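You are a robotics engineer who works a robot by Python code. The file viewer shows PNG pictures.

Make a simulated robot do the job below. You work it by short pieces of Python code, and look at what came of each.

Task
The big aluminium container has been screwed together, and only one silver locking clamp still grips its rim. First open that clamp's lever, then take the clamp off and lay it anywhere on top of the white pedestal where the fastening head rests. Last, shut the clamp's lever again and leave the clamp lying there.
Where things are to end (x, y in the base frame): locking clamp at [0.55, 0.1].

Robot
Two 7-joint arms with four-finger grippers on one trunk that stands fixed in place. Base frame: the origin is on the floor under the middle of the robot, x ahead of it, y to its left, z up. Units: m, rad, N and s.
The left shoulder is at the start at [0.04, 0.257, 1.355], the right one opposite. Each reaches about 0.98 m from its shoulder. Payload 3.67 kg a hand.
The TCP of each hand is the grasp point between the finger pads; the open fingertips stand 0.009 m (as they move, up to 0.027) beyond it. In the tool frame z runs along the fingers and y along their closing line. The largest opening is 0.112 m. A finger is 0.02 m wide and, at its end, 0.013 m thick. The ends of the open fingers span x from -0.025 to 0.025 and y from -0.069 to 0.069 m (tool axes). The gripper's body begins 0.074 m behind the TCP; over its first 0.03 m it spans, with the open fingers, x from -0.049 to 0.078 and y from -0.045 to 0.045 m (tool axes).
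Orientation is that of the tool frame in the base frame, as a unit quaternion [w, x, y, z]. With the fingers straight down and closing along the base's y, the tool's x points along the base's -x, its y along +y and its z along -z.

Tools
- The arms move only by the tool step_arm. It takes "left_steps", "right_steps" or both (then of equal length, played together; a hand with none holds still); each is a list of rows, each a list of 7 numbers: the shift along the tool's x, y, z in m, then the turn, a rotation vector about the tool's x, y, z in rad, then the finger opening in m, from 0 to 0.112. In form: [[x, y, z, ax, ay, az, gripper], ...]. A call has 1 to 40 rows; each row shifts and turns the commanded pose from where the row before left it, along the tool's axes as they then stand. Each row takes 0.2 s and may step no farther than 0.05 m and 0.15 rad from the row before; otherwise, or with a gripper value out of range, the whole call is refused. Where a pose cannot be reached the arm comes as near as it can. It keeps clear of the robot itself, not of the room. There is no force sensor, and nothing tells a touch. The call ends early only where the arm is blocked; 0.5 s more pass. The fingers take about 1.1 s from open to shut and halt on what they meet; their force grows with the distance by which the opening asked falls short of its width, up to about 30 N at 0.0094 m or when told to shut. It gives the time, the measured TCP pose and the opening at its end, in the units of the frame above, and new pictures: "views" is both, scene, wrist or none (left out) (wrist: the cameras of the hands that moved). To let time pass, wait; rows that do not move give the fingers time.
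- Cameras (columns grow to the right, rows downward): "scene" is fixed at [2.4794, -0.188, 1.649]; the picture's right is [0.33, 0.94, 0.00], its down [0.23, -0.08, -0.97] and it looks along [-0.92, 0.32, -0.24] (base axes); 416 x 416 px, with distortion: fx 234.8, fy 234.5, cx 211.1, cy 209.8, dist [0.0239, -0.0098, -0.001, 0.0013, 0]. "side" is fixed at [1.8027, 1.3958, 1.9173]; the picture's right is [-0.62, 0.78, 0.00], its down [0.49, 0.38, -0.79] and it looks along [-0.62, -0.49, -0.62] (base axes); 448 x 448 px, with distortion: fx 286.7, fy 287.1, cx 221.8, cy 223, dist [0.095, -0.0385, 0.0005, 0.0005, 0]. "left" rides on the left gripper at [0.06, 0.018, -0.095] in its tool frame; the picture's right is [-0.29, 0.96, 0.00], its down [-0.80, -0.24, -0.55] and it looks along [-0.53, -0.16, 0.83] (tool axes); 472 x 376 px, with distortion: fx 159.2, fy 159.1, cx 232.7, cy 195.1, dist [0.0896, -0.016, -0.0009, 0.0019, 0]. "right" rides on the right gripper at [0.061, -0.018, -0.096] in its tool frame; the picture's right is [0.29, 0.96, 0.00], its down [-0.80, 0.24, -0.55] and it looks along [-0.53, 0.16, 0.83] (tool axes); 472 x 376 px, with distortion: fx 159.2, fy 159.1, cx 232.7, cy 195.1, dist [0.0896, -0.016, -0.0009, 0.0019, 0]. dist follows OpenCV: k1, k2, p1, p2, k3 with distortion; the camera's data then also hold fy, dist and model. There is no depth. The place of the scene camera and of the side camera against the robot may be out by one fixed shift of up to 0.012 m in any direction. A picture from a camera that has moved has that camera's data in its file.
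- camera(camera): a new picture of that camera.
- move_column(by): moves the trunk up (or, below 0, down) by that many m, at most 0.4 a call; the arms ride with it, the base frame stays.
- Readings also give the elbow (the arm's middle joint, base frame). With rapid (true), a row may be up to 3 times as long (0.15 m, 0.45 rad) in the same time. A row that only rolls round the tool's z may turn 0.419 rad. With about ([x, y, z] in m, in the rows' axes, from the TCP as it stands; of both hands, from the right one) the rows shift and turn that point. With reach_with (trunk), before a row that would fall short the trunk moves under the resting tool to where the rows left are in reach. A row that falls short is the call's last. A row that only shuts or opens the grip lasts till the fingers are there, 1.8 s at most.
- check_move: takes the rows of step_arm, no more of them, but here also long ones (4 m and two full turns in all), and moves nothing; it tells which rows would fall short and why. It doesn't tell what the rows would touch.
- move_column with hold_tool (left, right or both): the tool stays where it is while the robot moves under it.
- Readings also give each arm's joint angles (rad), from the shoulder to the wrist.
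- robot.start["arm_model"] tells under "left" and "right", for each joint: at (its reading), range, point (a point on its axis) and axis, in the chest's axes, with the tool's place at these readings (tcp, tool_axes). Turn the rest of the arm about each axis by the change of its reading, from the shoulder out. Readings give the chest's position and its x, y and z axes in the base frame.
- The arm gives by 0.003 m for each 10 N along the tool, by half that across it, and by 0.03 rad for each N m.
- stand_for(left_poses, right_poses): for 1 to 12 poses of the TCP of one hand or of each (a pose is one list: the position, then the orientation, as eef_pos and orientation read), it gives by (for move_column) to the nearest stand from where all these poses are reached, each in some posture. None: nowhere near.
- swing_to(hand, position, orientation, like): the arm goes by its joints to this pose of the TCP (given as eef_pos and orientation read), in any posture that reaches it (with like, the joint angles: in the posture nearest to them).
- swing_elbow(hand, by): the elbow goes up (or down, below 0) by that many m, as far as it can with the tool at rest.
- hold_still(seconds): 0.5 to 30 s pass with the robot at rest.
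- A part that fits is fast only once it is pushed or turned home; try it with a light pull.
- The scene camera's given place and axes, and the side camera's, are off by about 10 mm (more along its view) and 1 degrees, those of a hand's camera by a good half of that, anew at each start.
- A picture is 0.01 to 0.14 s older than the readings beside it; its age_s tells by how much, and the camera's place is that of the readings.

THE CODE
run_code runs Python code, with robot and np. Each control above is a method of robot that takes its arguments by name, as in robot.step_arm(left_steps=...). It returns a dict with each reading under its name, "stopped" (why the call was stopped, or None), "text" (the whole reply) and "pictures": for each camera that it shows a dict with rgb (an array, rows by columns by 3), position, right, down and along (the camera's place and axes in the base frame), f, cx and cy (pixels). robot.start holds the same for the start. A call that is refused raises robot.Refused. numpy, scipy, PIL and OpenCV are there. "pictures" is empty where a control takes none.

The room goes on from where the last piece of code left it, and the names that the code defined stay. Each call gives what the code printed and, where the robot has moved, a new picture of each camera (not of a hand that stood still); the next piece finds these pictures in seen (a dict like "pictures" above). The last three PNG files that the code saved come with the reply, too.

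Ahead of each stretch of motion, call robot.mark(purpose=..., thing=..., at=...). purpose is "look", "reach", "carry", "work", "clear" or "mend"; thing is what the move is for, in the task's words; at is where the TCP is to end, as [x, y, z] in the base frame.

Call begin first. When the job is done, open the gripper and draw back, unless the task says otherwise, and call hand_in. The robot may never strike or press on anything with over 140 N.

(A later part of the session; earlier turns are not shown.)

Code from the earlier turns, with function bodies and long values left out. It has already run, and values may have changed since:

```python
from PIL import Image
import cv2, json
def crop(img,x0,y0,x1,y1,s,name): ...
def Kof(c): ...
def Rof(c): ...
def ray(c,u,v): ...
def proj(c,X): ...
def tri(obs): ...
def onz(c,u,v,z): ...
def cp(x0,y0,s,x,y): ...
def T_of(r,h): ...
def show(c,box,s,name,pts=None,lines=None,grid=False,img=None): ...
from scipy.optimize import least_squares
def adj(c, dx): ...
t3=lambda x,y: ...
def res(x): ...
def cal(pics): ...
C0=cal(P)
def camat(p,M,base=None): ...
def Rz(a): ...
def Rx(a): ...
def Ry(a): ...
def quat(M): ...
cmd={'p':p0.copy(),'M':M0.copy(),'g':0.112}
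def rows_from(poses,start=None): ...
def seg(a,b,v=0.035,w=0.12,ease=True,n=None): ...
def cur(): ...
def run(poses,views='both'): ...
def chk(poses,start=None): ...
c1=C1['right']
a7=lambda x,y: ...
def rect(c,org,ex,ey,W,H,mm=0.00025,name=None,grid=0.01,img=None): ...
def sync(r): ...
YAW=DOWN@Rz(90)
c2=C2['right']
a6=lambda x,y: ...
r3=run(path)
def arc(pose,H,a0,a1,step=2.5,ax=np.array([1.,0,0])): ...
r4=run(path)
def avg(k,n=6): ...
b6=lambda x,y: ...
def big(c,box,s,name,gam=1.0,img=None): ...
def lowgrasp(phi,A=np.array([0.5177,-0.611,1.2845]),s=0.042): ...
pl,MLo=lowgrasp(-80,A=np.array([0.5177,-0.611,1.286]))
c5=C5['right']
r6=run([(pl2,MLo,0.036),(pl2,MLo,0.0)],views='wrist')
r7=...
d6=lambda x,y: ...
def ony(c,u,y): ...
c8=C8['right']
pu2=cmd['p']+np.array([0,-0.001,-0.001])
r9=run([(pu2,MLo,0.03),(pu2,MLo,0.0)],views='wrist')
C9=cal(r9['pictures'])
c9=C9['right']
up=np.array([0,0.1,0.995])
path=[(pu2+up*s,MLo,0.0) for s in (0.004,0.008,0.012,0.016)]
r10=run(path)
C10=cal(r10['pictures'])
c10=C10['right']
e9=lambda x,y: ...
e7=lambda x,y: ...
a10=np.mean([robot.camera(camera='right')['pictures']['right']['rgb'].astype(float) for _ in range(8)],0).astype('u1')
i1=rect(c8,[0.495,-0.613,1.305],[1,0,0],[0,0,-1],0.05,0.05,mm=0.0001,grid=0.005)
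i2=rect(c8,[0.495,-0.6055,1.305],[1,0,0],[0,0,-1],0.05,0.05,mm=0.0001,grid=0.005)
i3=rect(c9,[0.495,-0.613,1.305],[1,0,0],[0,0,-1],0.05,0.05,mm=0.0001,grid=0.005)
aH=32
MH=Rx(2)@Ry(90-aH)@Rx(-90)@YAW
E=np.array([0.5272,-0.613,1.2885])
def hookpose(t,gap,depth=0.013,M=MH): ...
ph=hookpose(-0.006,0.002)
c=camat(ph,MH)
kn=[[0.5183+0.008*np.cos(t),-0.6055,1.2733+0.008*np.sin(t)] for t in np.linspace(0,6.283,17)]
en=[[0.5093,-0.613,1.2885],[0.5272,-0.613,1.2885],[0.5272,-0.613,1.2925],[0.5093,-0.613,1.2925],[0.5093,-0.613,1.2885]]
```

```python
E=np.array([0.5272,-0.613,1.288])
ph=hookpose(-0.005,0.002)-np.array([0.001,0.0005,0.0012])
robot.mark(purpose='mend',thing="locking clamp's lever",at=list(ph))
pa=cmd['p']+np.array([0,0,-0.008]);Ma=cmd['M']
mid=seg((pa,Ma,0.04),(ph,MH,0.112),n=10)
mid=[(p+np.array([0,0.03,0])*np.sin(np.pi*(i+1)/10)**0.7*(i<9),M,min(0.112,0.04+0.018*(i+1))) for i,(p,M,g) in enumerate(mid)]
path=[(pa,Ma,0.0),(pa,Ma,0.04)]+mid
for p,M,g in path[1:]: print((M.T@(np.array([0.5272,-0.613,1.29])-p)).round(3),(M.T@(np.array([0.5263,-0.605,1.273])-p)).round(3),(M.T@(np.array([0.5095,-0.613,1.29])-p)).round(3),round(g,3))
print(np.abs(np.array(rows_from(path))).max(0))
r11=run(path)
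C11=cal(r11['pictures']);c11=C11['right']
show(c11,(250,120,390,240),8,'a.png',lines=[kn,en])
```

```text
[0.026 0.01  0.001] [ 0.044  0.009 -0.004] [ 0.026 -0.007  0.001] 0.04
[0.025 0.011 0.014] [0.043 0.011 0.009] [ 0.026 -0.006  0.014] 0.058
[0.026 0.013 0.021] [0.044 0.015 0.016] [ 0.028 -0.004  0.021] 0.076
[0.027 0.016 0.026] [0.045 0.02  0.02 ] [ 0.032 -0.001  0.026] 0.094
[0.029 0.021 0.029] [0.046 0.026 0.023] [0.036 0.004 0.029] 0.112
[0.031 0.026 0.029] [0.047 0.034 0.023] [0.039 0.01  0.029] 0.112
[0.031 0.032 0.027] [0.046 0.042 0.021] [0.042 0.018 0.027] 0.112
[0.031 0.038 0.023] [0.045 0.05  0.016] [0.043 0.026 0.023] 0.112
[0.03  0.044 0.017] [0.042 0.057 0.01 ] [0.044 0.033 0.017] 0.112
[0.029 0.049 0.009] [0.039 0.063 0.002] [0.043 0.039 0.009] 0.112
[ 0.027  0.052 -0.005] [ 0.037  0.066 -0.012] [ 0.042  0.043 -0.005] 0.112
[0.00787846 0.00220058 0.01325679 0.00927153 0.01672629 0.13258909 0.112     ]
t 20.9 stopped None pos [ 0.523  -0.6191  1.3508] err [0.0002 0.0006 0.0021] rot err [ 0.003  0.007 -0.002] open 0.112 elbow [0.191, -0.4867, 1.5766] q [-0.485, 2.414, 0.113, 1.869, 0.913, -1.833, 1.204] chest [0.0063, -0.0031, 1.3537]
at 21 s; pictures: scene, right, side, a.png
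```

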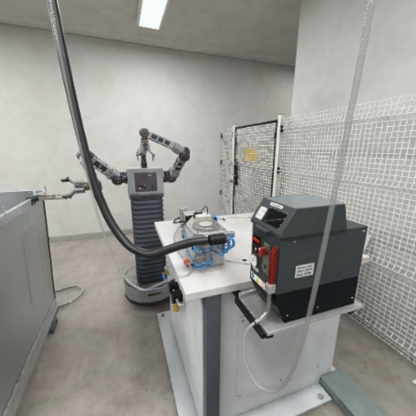

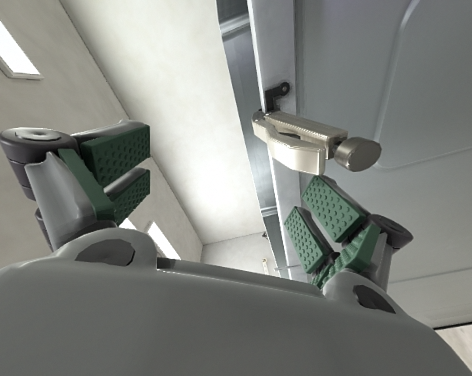

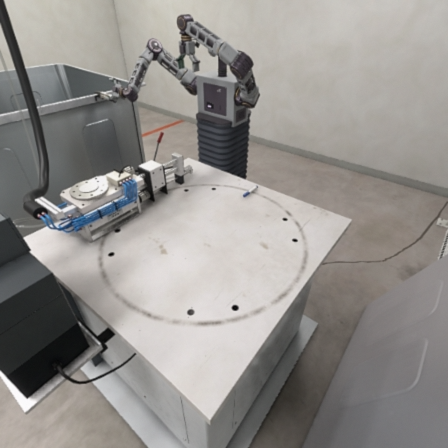

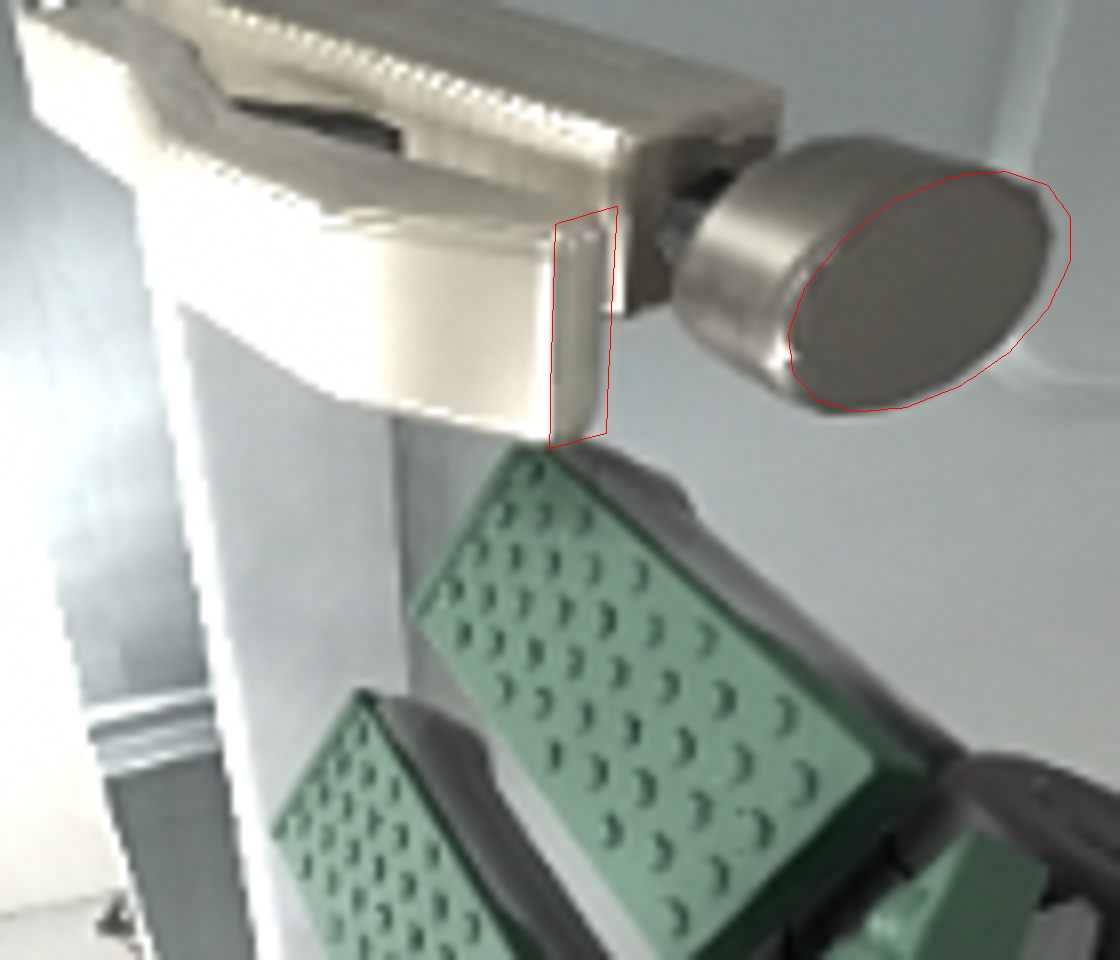

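```python
off=T_of(r11,'right')[0]-cmd['p']
q0=hookpose(-0.002,0.0025)-off;q1=hookpose(0.0062,0.0022)-off
robot.mark(purpose='reach',thing="locking clamp's lever",at=list(q1+off))
r12=run([(q0,MH,0.112),((q0+q1)/2,MH,0.112),(q1,MH,0.112)],views='wrist')
C12=cal(r12['pictures']);c12=C12['right']
show(c12,(250,130,390,250),8,'a.png',lines=[kn,en])
p,M=T_of(r12,'right');print('edge in tool',(M.T@(E-p)).round(4),r12['chest axes'])
```

```text
t 21.8 stopped None pos [ 0.5137 -0.6201  1.3423] err [-0.0005 -0.0006  0.0007] rot err [ 0.002  0.002 -0.001] open 0.112 elbow [0.1873, -0.4896, 1.5722] q [-0.476, 2.4, 0.099, 1.899, 0.904, -1.841, 1.227] chest [0.0061, -0.0029, 1.3537]
edge in tool [ 0.0173  0.0534 -0.0051] [[1.0, 0.0, -0.0038], [0.0, 1.0, 0.0017], [0.0038, -0.0017, 1.0]]
at 22 s; pictures: scene, right, side, a.png
```

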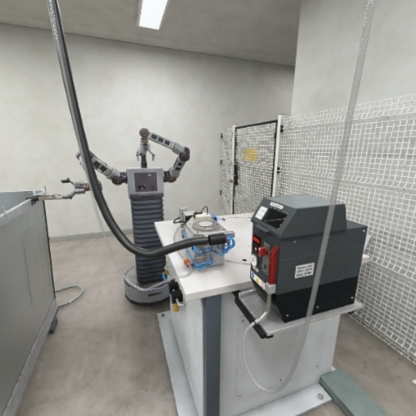

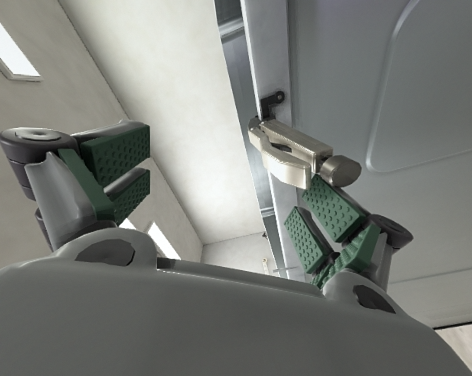

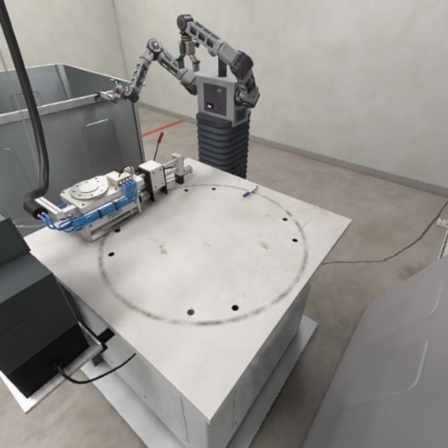

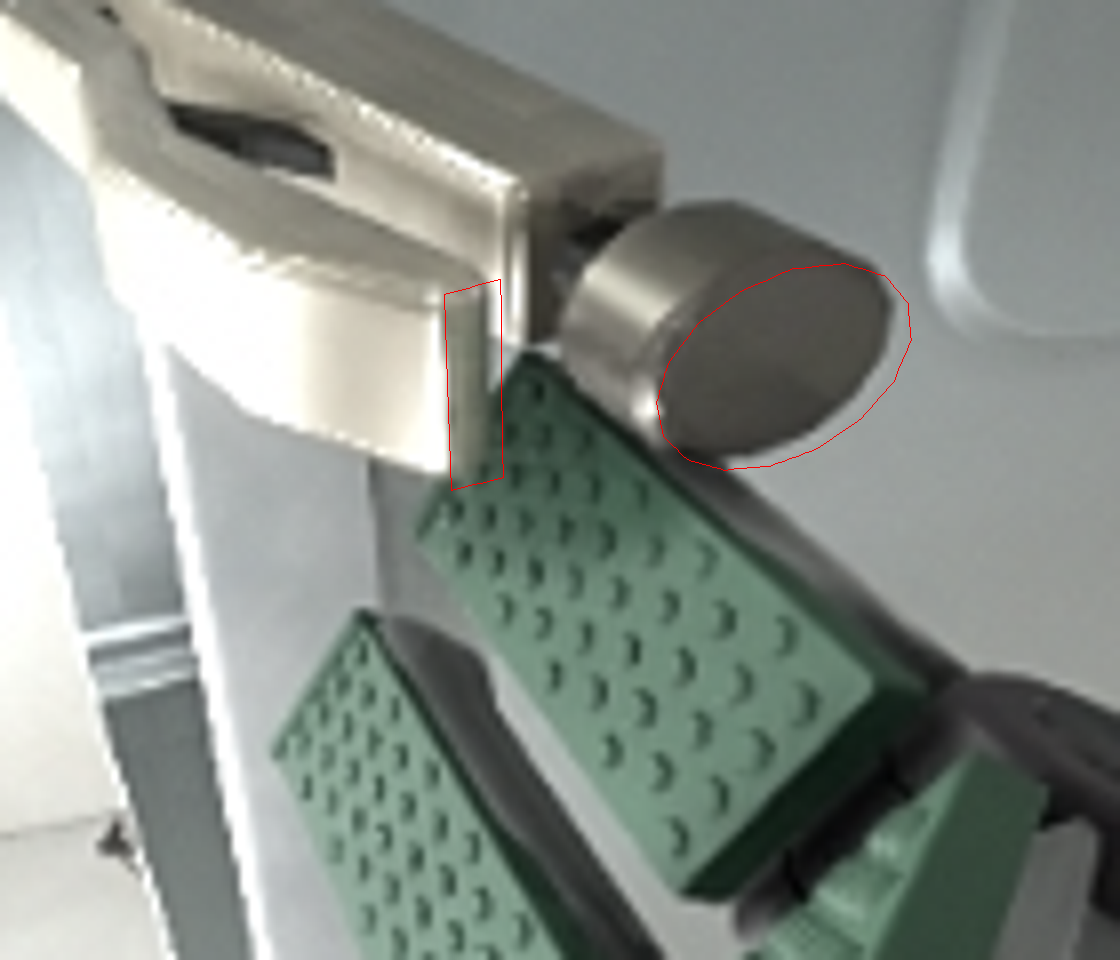

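```python
p,M=T_of(r12,'right')
def intool(c,r,u,axis,val):
    p,M=T_of(r,'right');o,d=ray(c,*u);o=M.T@(o-p);d=M.T@d
    return (o+d*(val-o[axis])/d[axis]).round(4)
f8=lambda x,y:cp(250,130,8,x,y)
for u in [(525,350),(418,538),(880,680),(685,890),(485,470)]: print(u,intool(c12,r12,f8(*u),1,0.0564))
show(c12,(280,150,360,230),14,'a.png',[p+M@np.array(v) for v in [(0.025,0.0564,0.009),(0.005,0.0564,0.009),(0.0173,0.0564,-0.005),(0.0173,0.0534,-0.005)]],lines=[en])
```

```text
(525, 350) [0.0239 0.0564 0.007 ]
(418, 538) [0.0048 0.0564 0.0051]
(880, 680) [ 0.0246  0.0564 -0.0379]
(685, 890) [ 0.0067  0.0564 -0.0382]
(485, 470) [0.0142 0.0564 0.0023]
at 22 s; pictures: a.png
```

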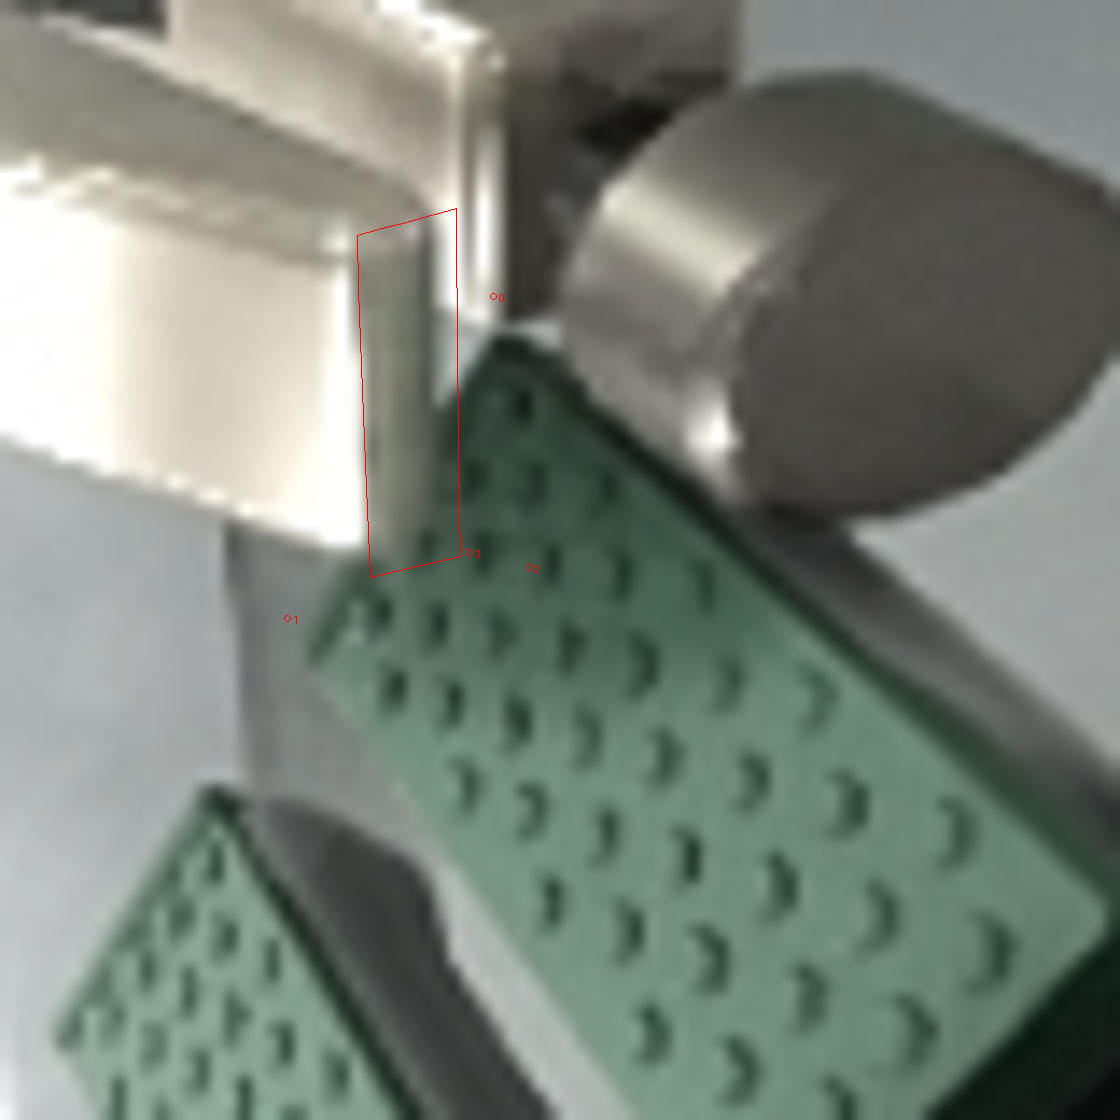

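```python
dl=np.array([-np.sin(np.radians(22)),0,np.cos(np.radians(22))])
path=[(q1+dl*s,MH,0.112) for s in (0.005,0.009,0.013,0.016,0.019)]
robot.mark(purpose='work',thing="locking clamp's lever",at=list(path[-1][0]))
r13=run(path)
C13=cal(r13['pictures']);c13=C13['right']
show(c13,(230,80,410,250),7,'a.png',lines=[kn,en])
p,M=T_of(r13,'right');print('edge in tool',(M.T@(E-p)).round(4),r13['chest axes'])
rect(C0['scene'],[0.518,-0.90,1.40],[0,1,0],[0,0,-1],0.34,0.2,mm=0.0003,name='c.png',img=avg('scene'))
```

```text
t 23.0 stopped None pos [ 0.5142 -0.6216  1.3463] err [ 0.0071 -0.0021 -0.0129] rot err [ 0.011  0.006 -0.001] open 0.112 elbow [0.18, -0.4947, 1.5775] q [-0.428, 2.393, 0.086, 1.93, 0.906, -1.847, 1.213] chest [0.0116, -0.0065, 1.3549]
edge in tool [ 0.0197  0.0567 -0.0059] [[1.0, 0.0007, -0.0088], [-0.0006, 1.0, 0.0041], [0.0088, -0.0041, 1.0]]
at 23 s; pictures: scene, right, left, side, a.png, c.png
```

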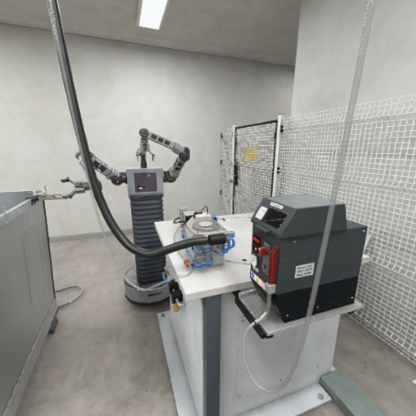

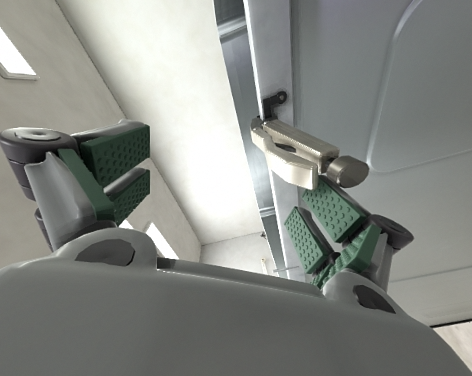

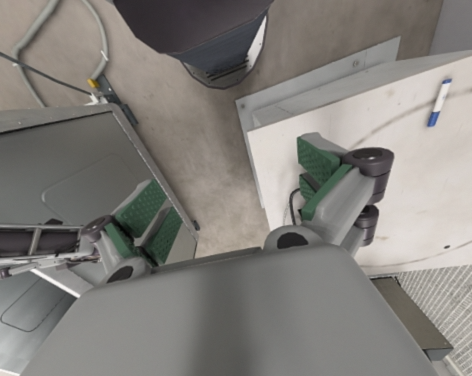

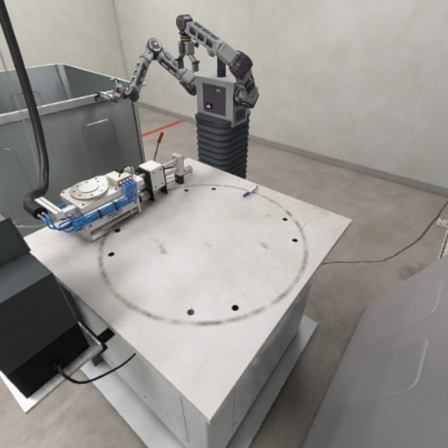

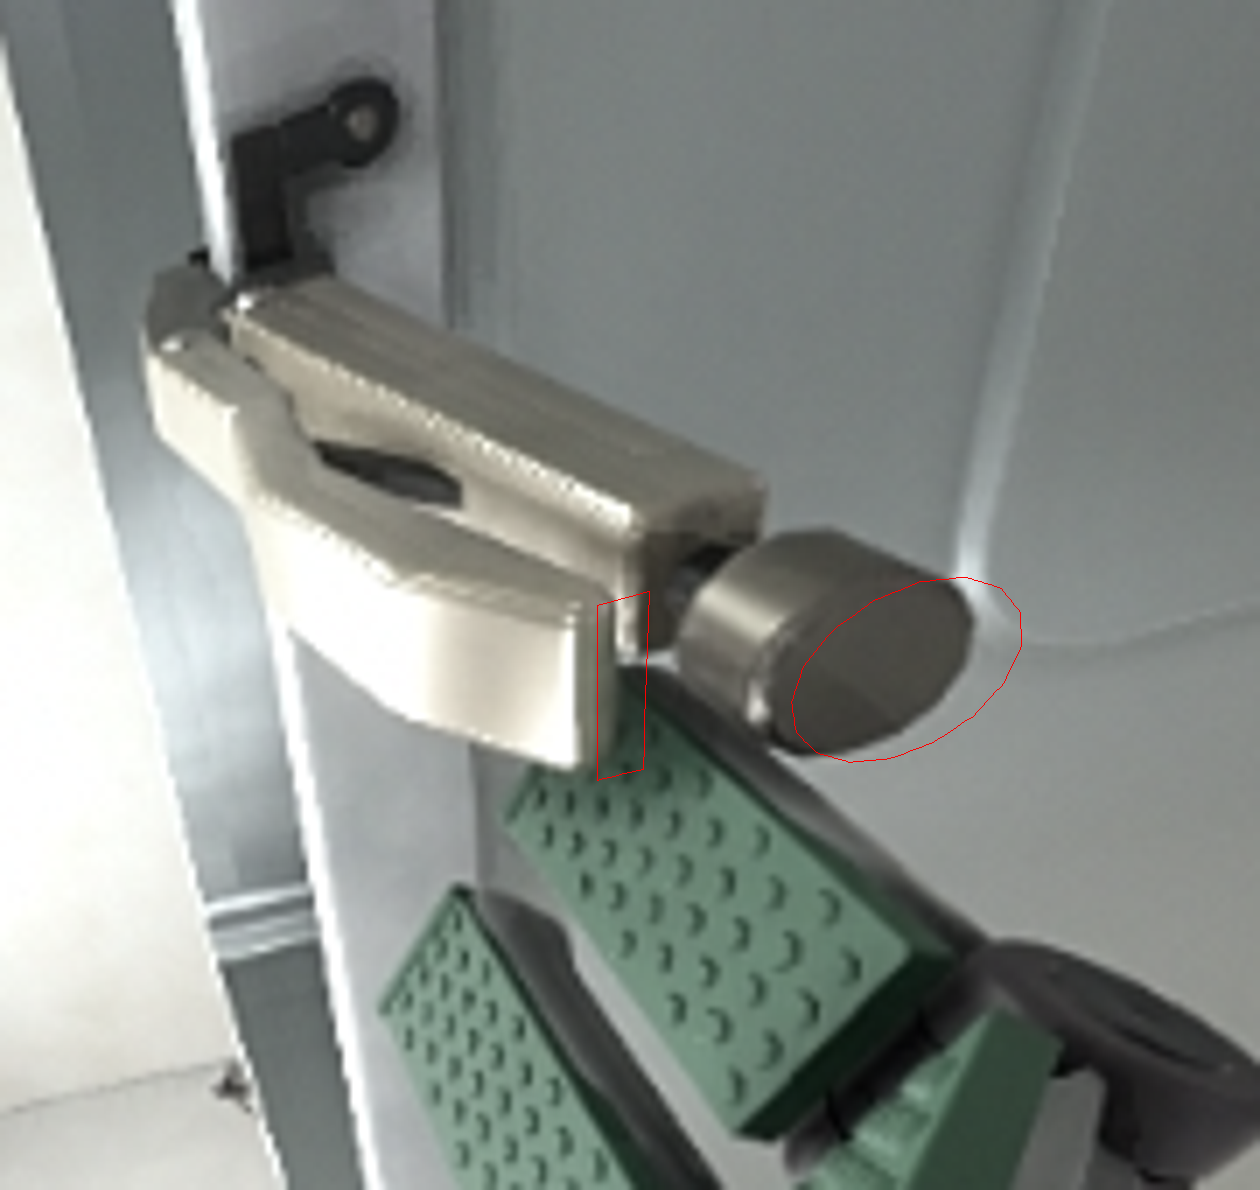

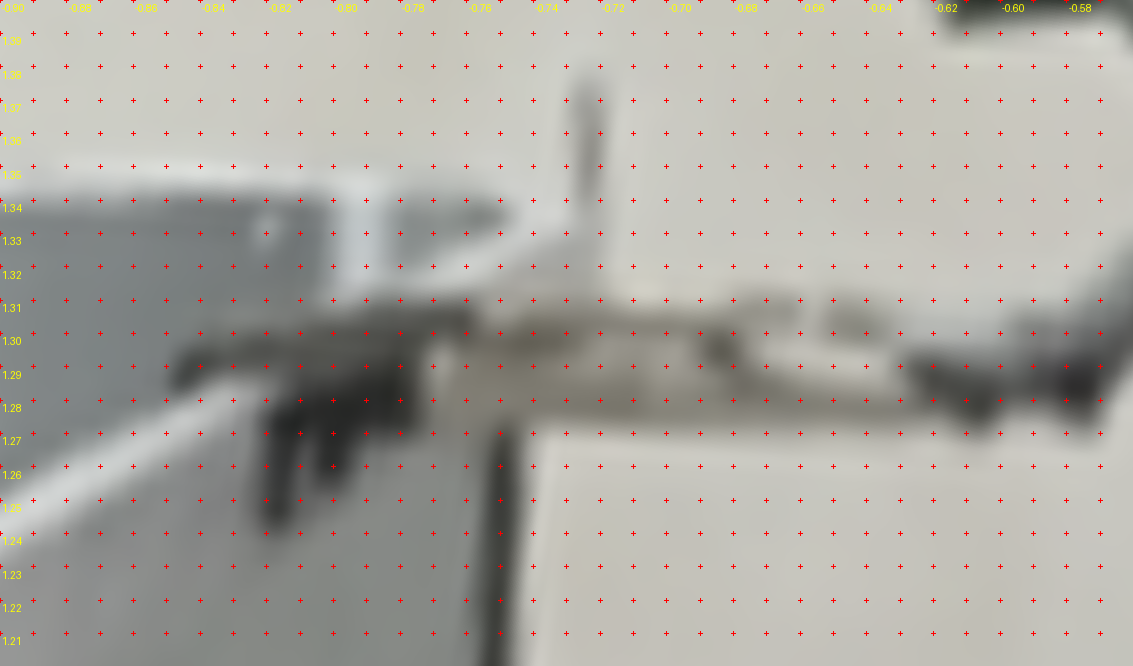

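```python
a13=np.mean([robot.camera(camera='right')['pictures']['right']['rgb'].astype(float) for _ in range(10)],0).astype('u1')
big(c13,(240,85,320,175),14,'a.png',0.8,a13)
big(c11,(240,75,320,165),14,'b.png',0.8)
i1=rect(c11,[0.5098,-0.85,1.33],[0,1,0],[0,0,-1],0.26,0.08,mm=0.0002)
i2=rect(c1,[0.5098,-0.85,1.33],[0,1,0],[0,0,-1],0.26,0.08,mm=0.0002)
Image.fromarray(np.vstack([np.array(i) for i in (i1,i2)])).save('c.png')
def chestT(r): return np.array(r['chest position']),np.array(r['chest axes']).T
for a,b in [(r3,r4),(r6,r7),(r9,r10),(r12,r13)]:
    print(np.array(b['left_eef_pos'])-a['left_eef_pos'],np.array(b['chest position'])-a['chest position'])
```

```text
[ 0.0013 -0.0013 -0.001 ] [ 0.0027 -0.002   0.0008]
[ 0.0003  0.0015 -0.0018] [-0.0016  0.0006  0.0004]
[ 0.0014 -0.0021 -0.0012] [ 0.0031 -0.0033  0.0004]
[ 0.0036 -0.0018 -0.0015] [ 0.0055 -0.0036  0.0012]
at 23 s; pictures: a.png, b.png, c.png
```

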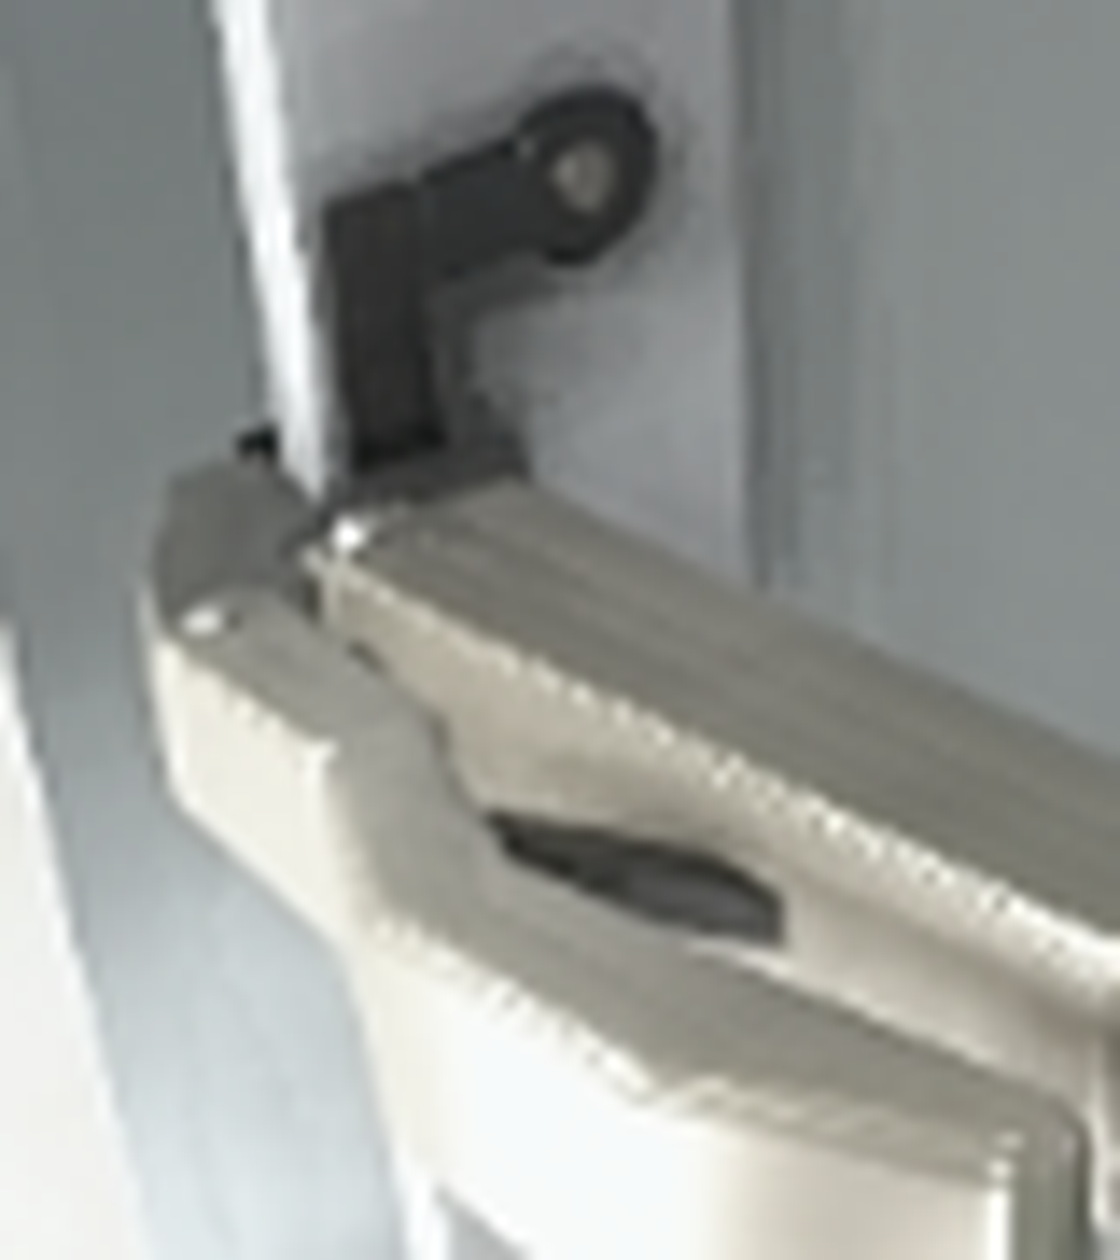

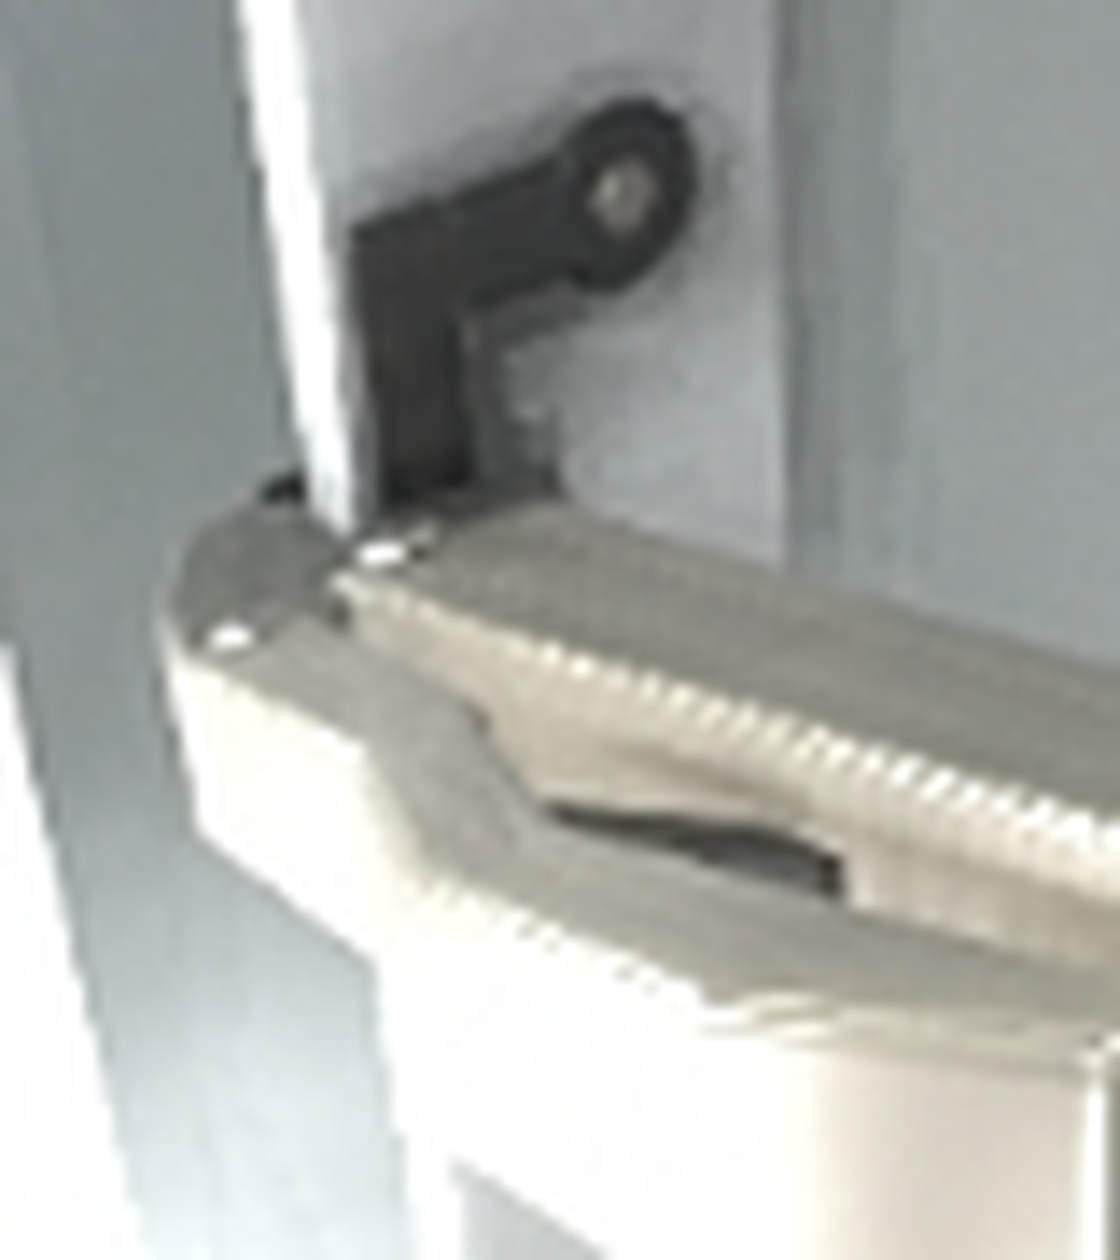

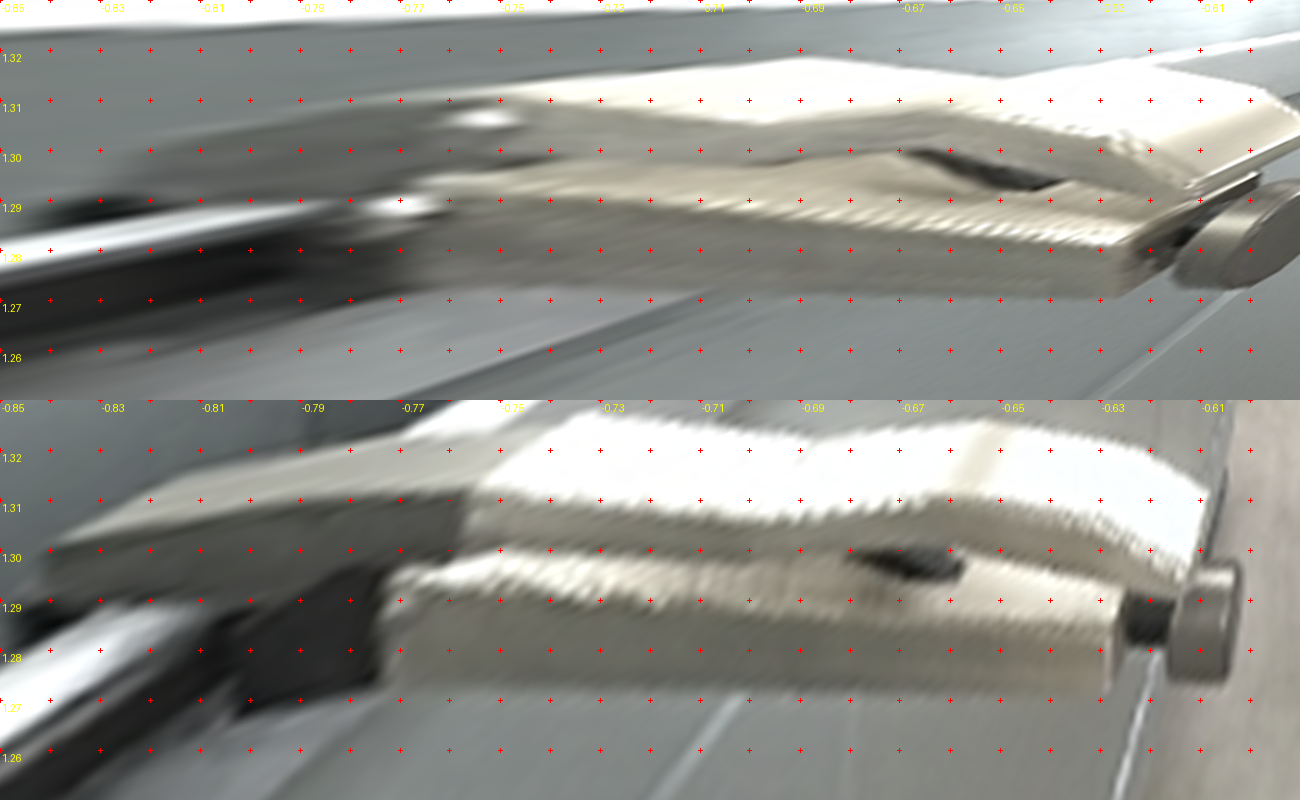

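```python
path=[(q1+dl*s,MH,0.112) for s in (0.013,0.006)]
robot.mark(purpose='mend',thing="locking clamp's lever",at=list(path[-1][0]))
r14=run(path,views='wrist')
C14=cal(r14['pictures']);c14=C14['right']
a14=np.mean([robot.camera(camera='right')['pictures']['right']['rgb'].astype(float) for _ in range(10)],0).astype('u1')
def shift(A,B,box):
    x0,y0,x1,y1=box
    A=cv2.GaussianBlur(A.mean(2).astype('f4'),(0,0),0.8);B=cv2.GaussianBlur(B.mean(2).astype('f4'),(0,0),0.8)
    X,Y=np.meshgrid(np.arange(x0,x1),np.arange(y0,y1));from scipy.ndimage import map_coordinates as mc
    f=lambda t:(mc(B,[Y+t[1],X+t[0]],order=3)*t[2]+t[3]-A[Y,X]).ravel()
    s=least_squares(f,[0,0,1,0],diff_step=None,x_scale=[1,1,.1,10],jac=lambda t:np.stack([(f(t+e)-f(t-e))/(2*e.max()) for e in np.diag([.05,.05,.01,.5])],1),loss='soft_l1',f_scale=3)
    return s.x[:2].round(2),np.sqrt(np.mean(s.fun**2)).round(1)
boxes={'upper end':(306,163,317,176),'upper corner2':(300,181,314,192),'upper arch':(262,140,274,158),'lower end':(324,143,342,154),'lower edge':(316,148,324,158),'knob':(348,155,372,178),'knob2':(330,170,348,190),'rivet2':(248,122,258,136),'fork':(274,88,290,106),'link':(282,142,299,153)}
for k,b in boxes.items(): print(k,shift(a13,a14,b))
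big(c13,(240,85,380,200),9,'a.png',1,a13);big(c13,(240,85,380,200),9,'b.png',1,a14)
print(r14['chest axes'])
```

```text
t 23.7 stopped None pos [ 0.5137 -0.6188  1.347 ] err [ 0.0017  0.0007 -0.0002] rot err [ 0.001 -0.008 -0.003] open 0.112 elbow [0.1831, -0.4908, 1.5751] q [-0.456, 2.395, 0.096, 1.913, 0.899, -1.852, 1.23] chest [0.0079, -0.0031, 1.3542]
upper end (array([-0.78, -0.06]), np.float64(3.4))
upper corner2 (array([-0.34,  0.  ]), np.float64(3.1))
upper arch (array([0.14, 0.39]), np.float64(1.8))
lower end (array([-0.4 , -0.25]), np.float64(1.2))
lower edge (array([-0.71, -0.  ]), np.float64(7.6))
knob (array([-0.35, -0.31]), np.float64(14.4))
knob2 (array([-0.81, -0.24]), np.float64(3.8))
rivet2 (array([0.54, 0.41]), np.float64(2.4))
fork (array([0.62, 0.16]), np.float64(2.4))
link (array([0.08, 0.05]), np.float64(2.6))
[[1.0, -0.0004, -0.0058], [0.0005, 1.0, 0.0024], [0.0058, -0.0024, 1.0]]
at 24 s; pictures: scene, left, side, a.png, b.png
```

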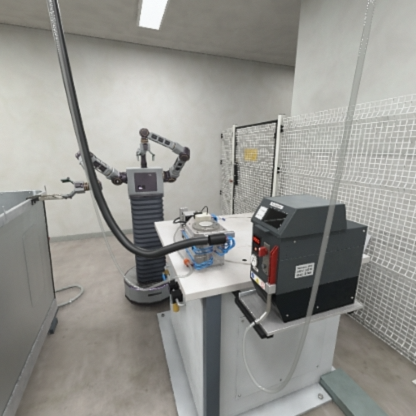

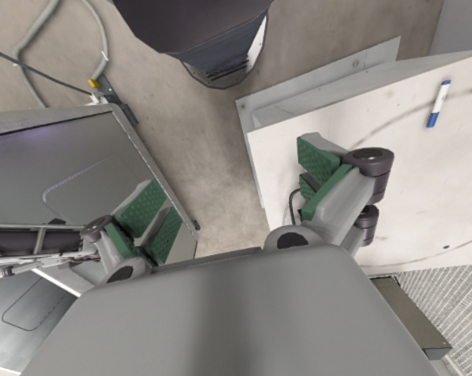

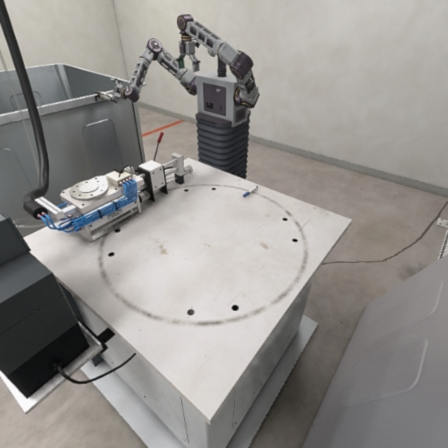

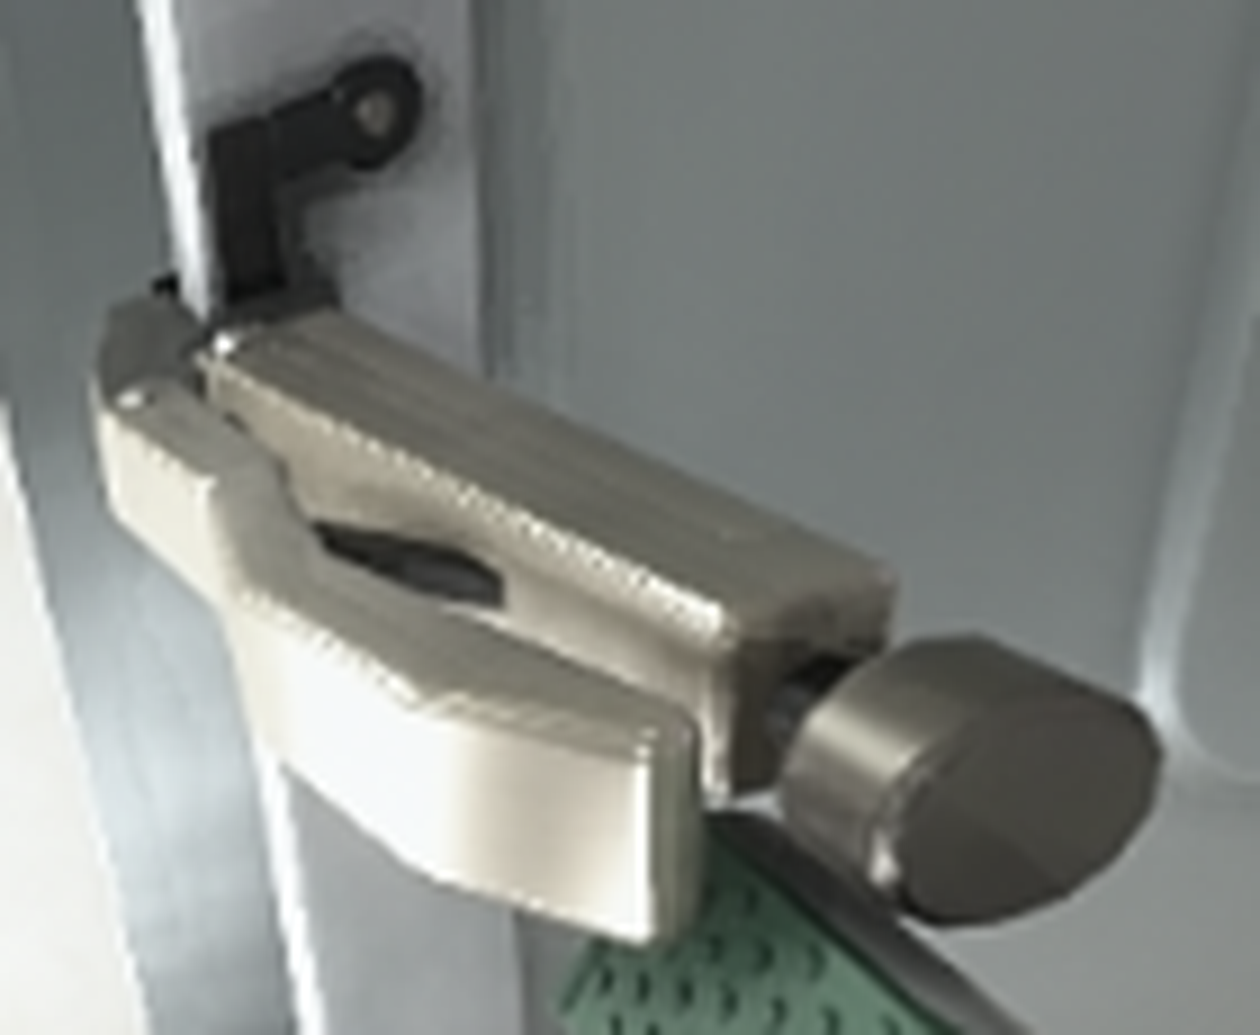

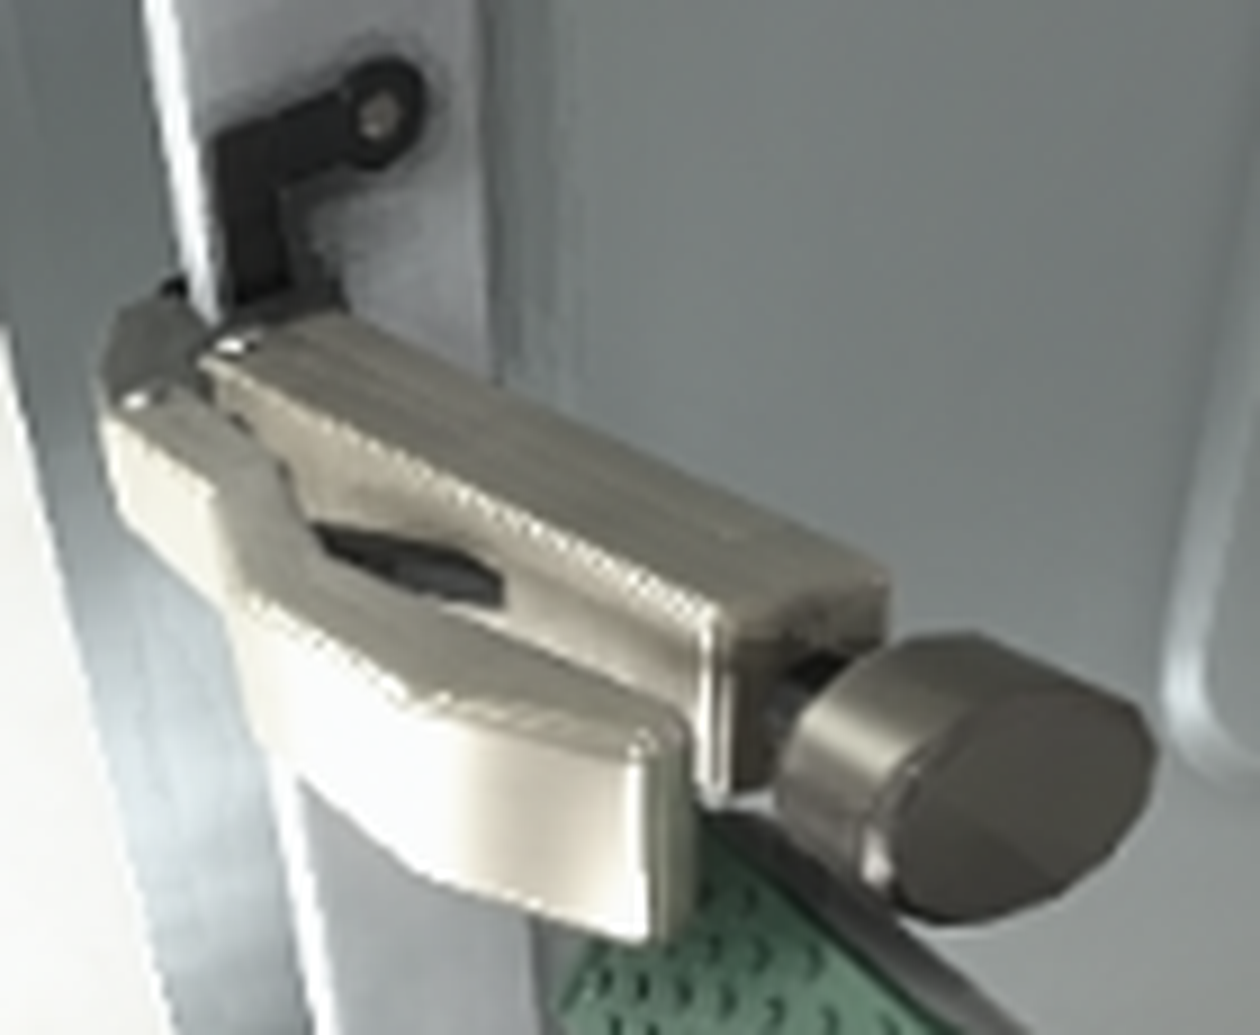

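```python
MK=Rx(-6)@Ry(90)@Rx(-90)@YAW
print(MK.round(3))
Kn=np.array([0.5183,-0.6055,1.2815])   # top rear edge of the knob
pk=Kn-MK@np.array([0.015,-0.0564+0.003,0.0075-0.005])
print(pk)
robot.mark(purpose='mend',thing="locking clamp's lever",at=list(pk))
offk=np.array([0,0.0003,0.0008])
pa=q1+dl*0.001
pb=pa-MH[:,0]*0.008+np.array([0,0.012,0])
pc=pb+np.array([0,0.018,-0.004])
pd_=pk-offk+np.array([0,0.018,0.004])
path=[(pa,MH,0.112),(pb,MH,0.112),(pc,MH,0.112)]+seg((pc,MH,0.112),(pd_,MK,0.112),v=0.035,w=0.14)+[(pk-offk+np.array([0,0.007,0.001]),MK,0.112),(pk-offk,MK,0.112)]
chk(path+[(pk+np.array([0,-0.025,-0.085]),MK,0.112)])
r15=run(path)
C15=cal(r15['pictures']);c15=C15['right']
show(c15,(60,70,220,200),8,'a.png',lines=[kn,en])
p,M=T_of(r15,'right');print('knob edge in tool',(M.T@(Kn-p)).round(4),r15['chest axes'])
```

```text
[[-1.     0.    -0.   ]
 [ 0.    -0.105 -0.995]
 [-0.    -0.995  0.105]]
[ 0.5333     -0.60859552  1.22813121]
every row is in reach
t 26.2 stopped None pos [ 0.5324 -0.6097  1.2309] err [-0.0009 -0.0008  0.0036] rot err [-0.     0.002 -0.009] open 0.112 elbow [0.2754, -0.4707, 1.5084] q [-0.881, 2.47, 0.178, 1.766, 0.862, -1.92, 0.911] chest [0.0055, -0.0023, 1.3552]
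knob edge in tool [ 0.0143 -0.0507  0.0012] [[1.0, 0.0002, -0.004], [-0.0002, 1.0, 0.0014], [0.004, -0.0014, 1.0]]
at 26 s; pictures: scene, right, side, a.png
```

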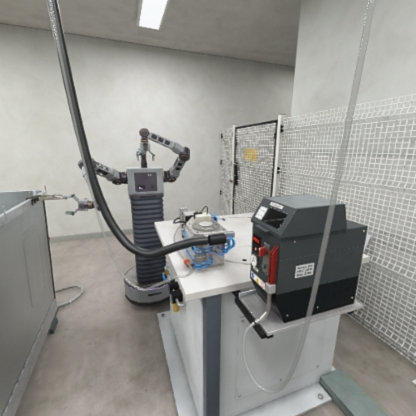

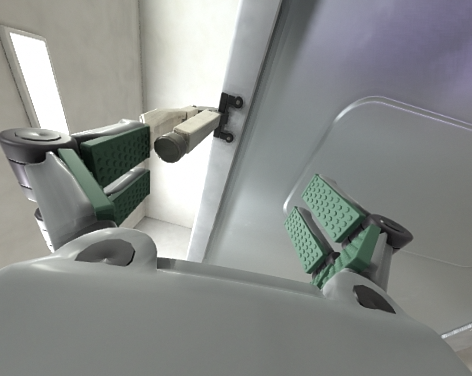

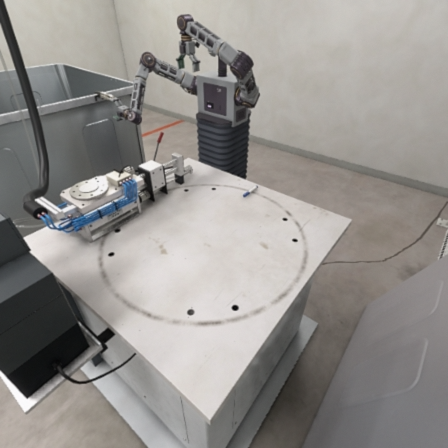

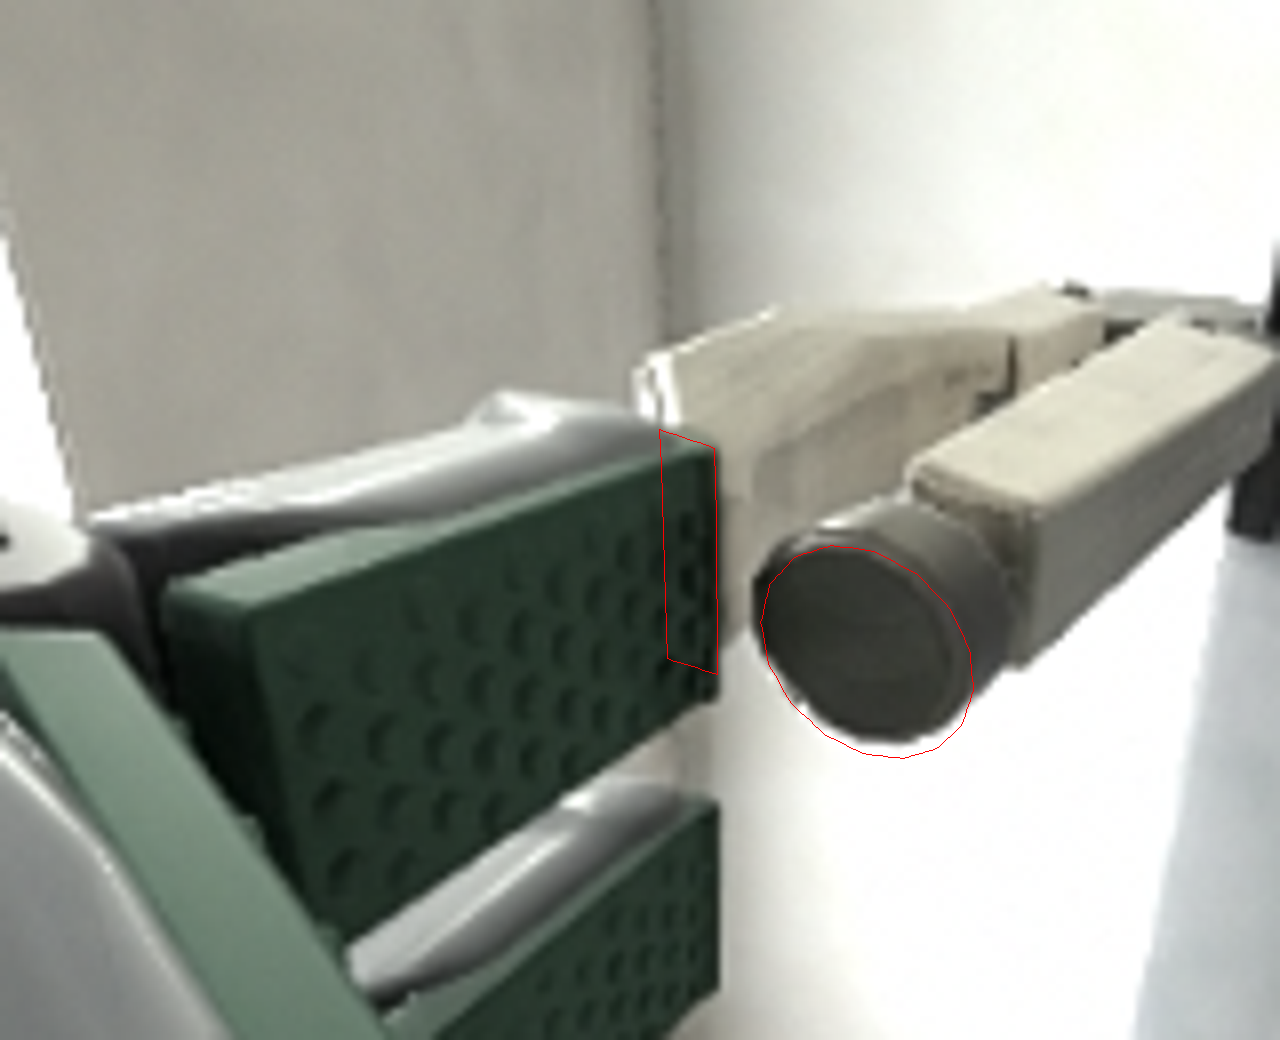

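```python
k0=cmd['p'].copy()
path=[(k0+np.array([0,-0.08*s,-s]),MK,0.112) for s in (0.005,0.009,0.012,0.015,0.018)]
robot.mark(purpose='work',thing="locking clamp's lever",at=list(path[-1][0]))
r16=run(path)
C16=cal(r16['pictures']);c16=C16['right']
show(c16,(90,70,260,200),8,'a.png',lines=[kn,en])
p,M=T_of(r16,'right');print('knob edge in tool',(M.T@(Kn-p)).round(4),r16['chest axes'])
rect(C0['scene'],[0.518,-0.90,1.40],[0,1,0],[0,0,-1],0.34,0.2,mm=0.0003,name='c.png',img=avg('scene'))
```

```text
t 27.6 stopped None pos [ 0.5336 -0.6106  1.2239] err [ 0.0003 -0.0003  0.0146] rot err [-0.008 -0.002 -0.007] open 0.112 elbow [0.2805, -0.4735, 1.501] q [-0.915, 2.47, 0.187, 1.742, 0.853, -1.913, 0.916] chest [0.0017, 0.0007, 1.3546]
knob edge in tool [ 0.0152 -0.0578  0.0015] [[1.0, -0.0002, -0.0011], [0.0002, 1.0, -0.0013], [0.0011, 0.0013, 1.0]]
at 28 s; pictures: scene, right, left, side, a.png, c.png
```

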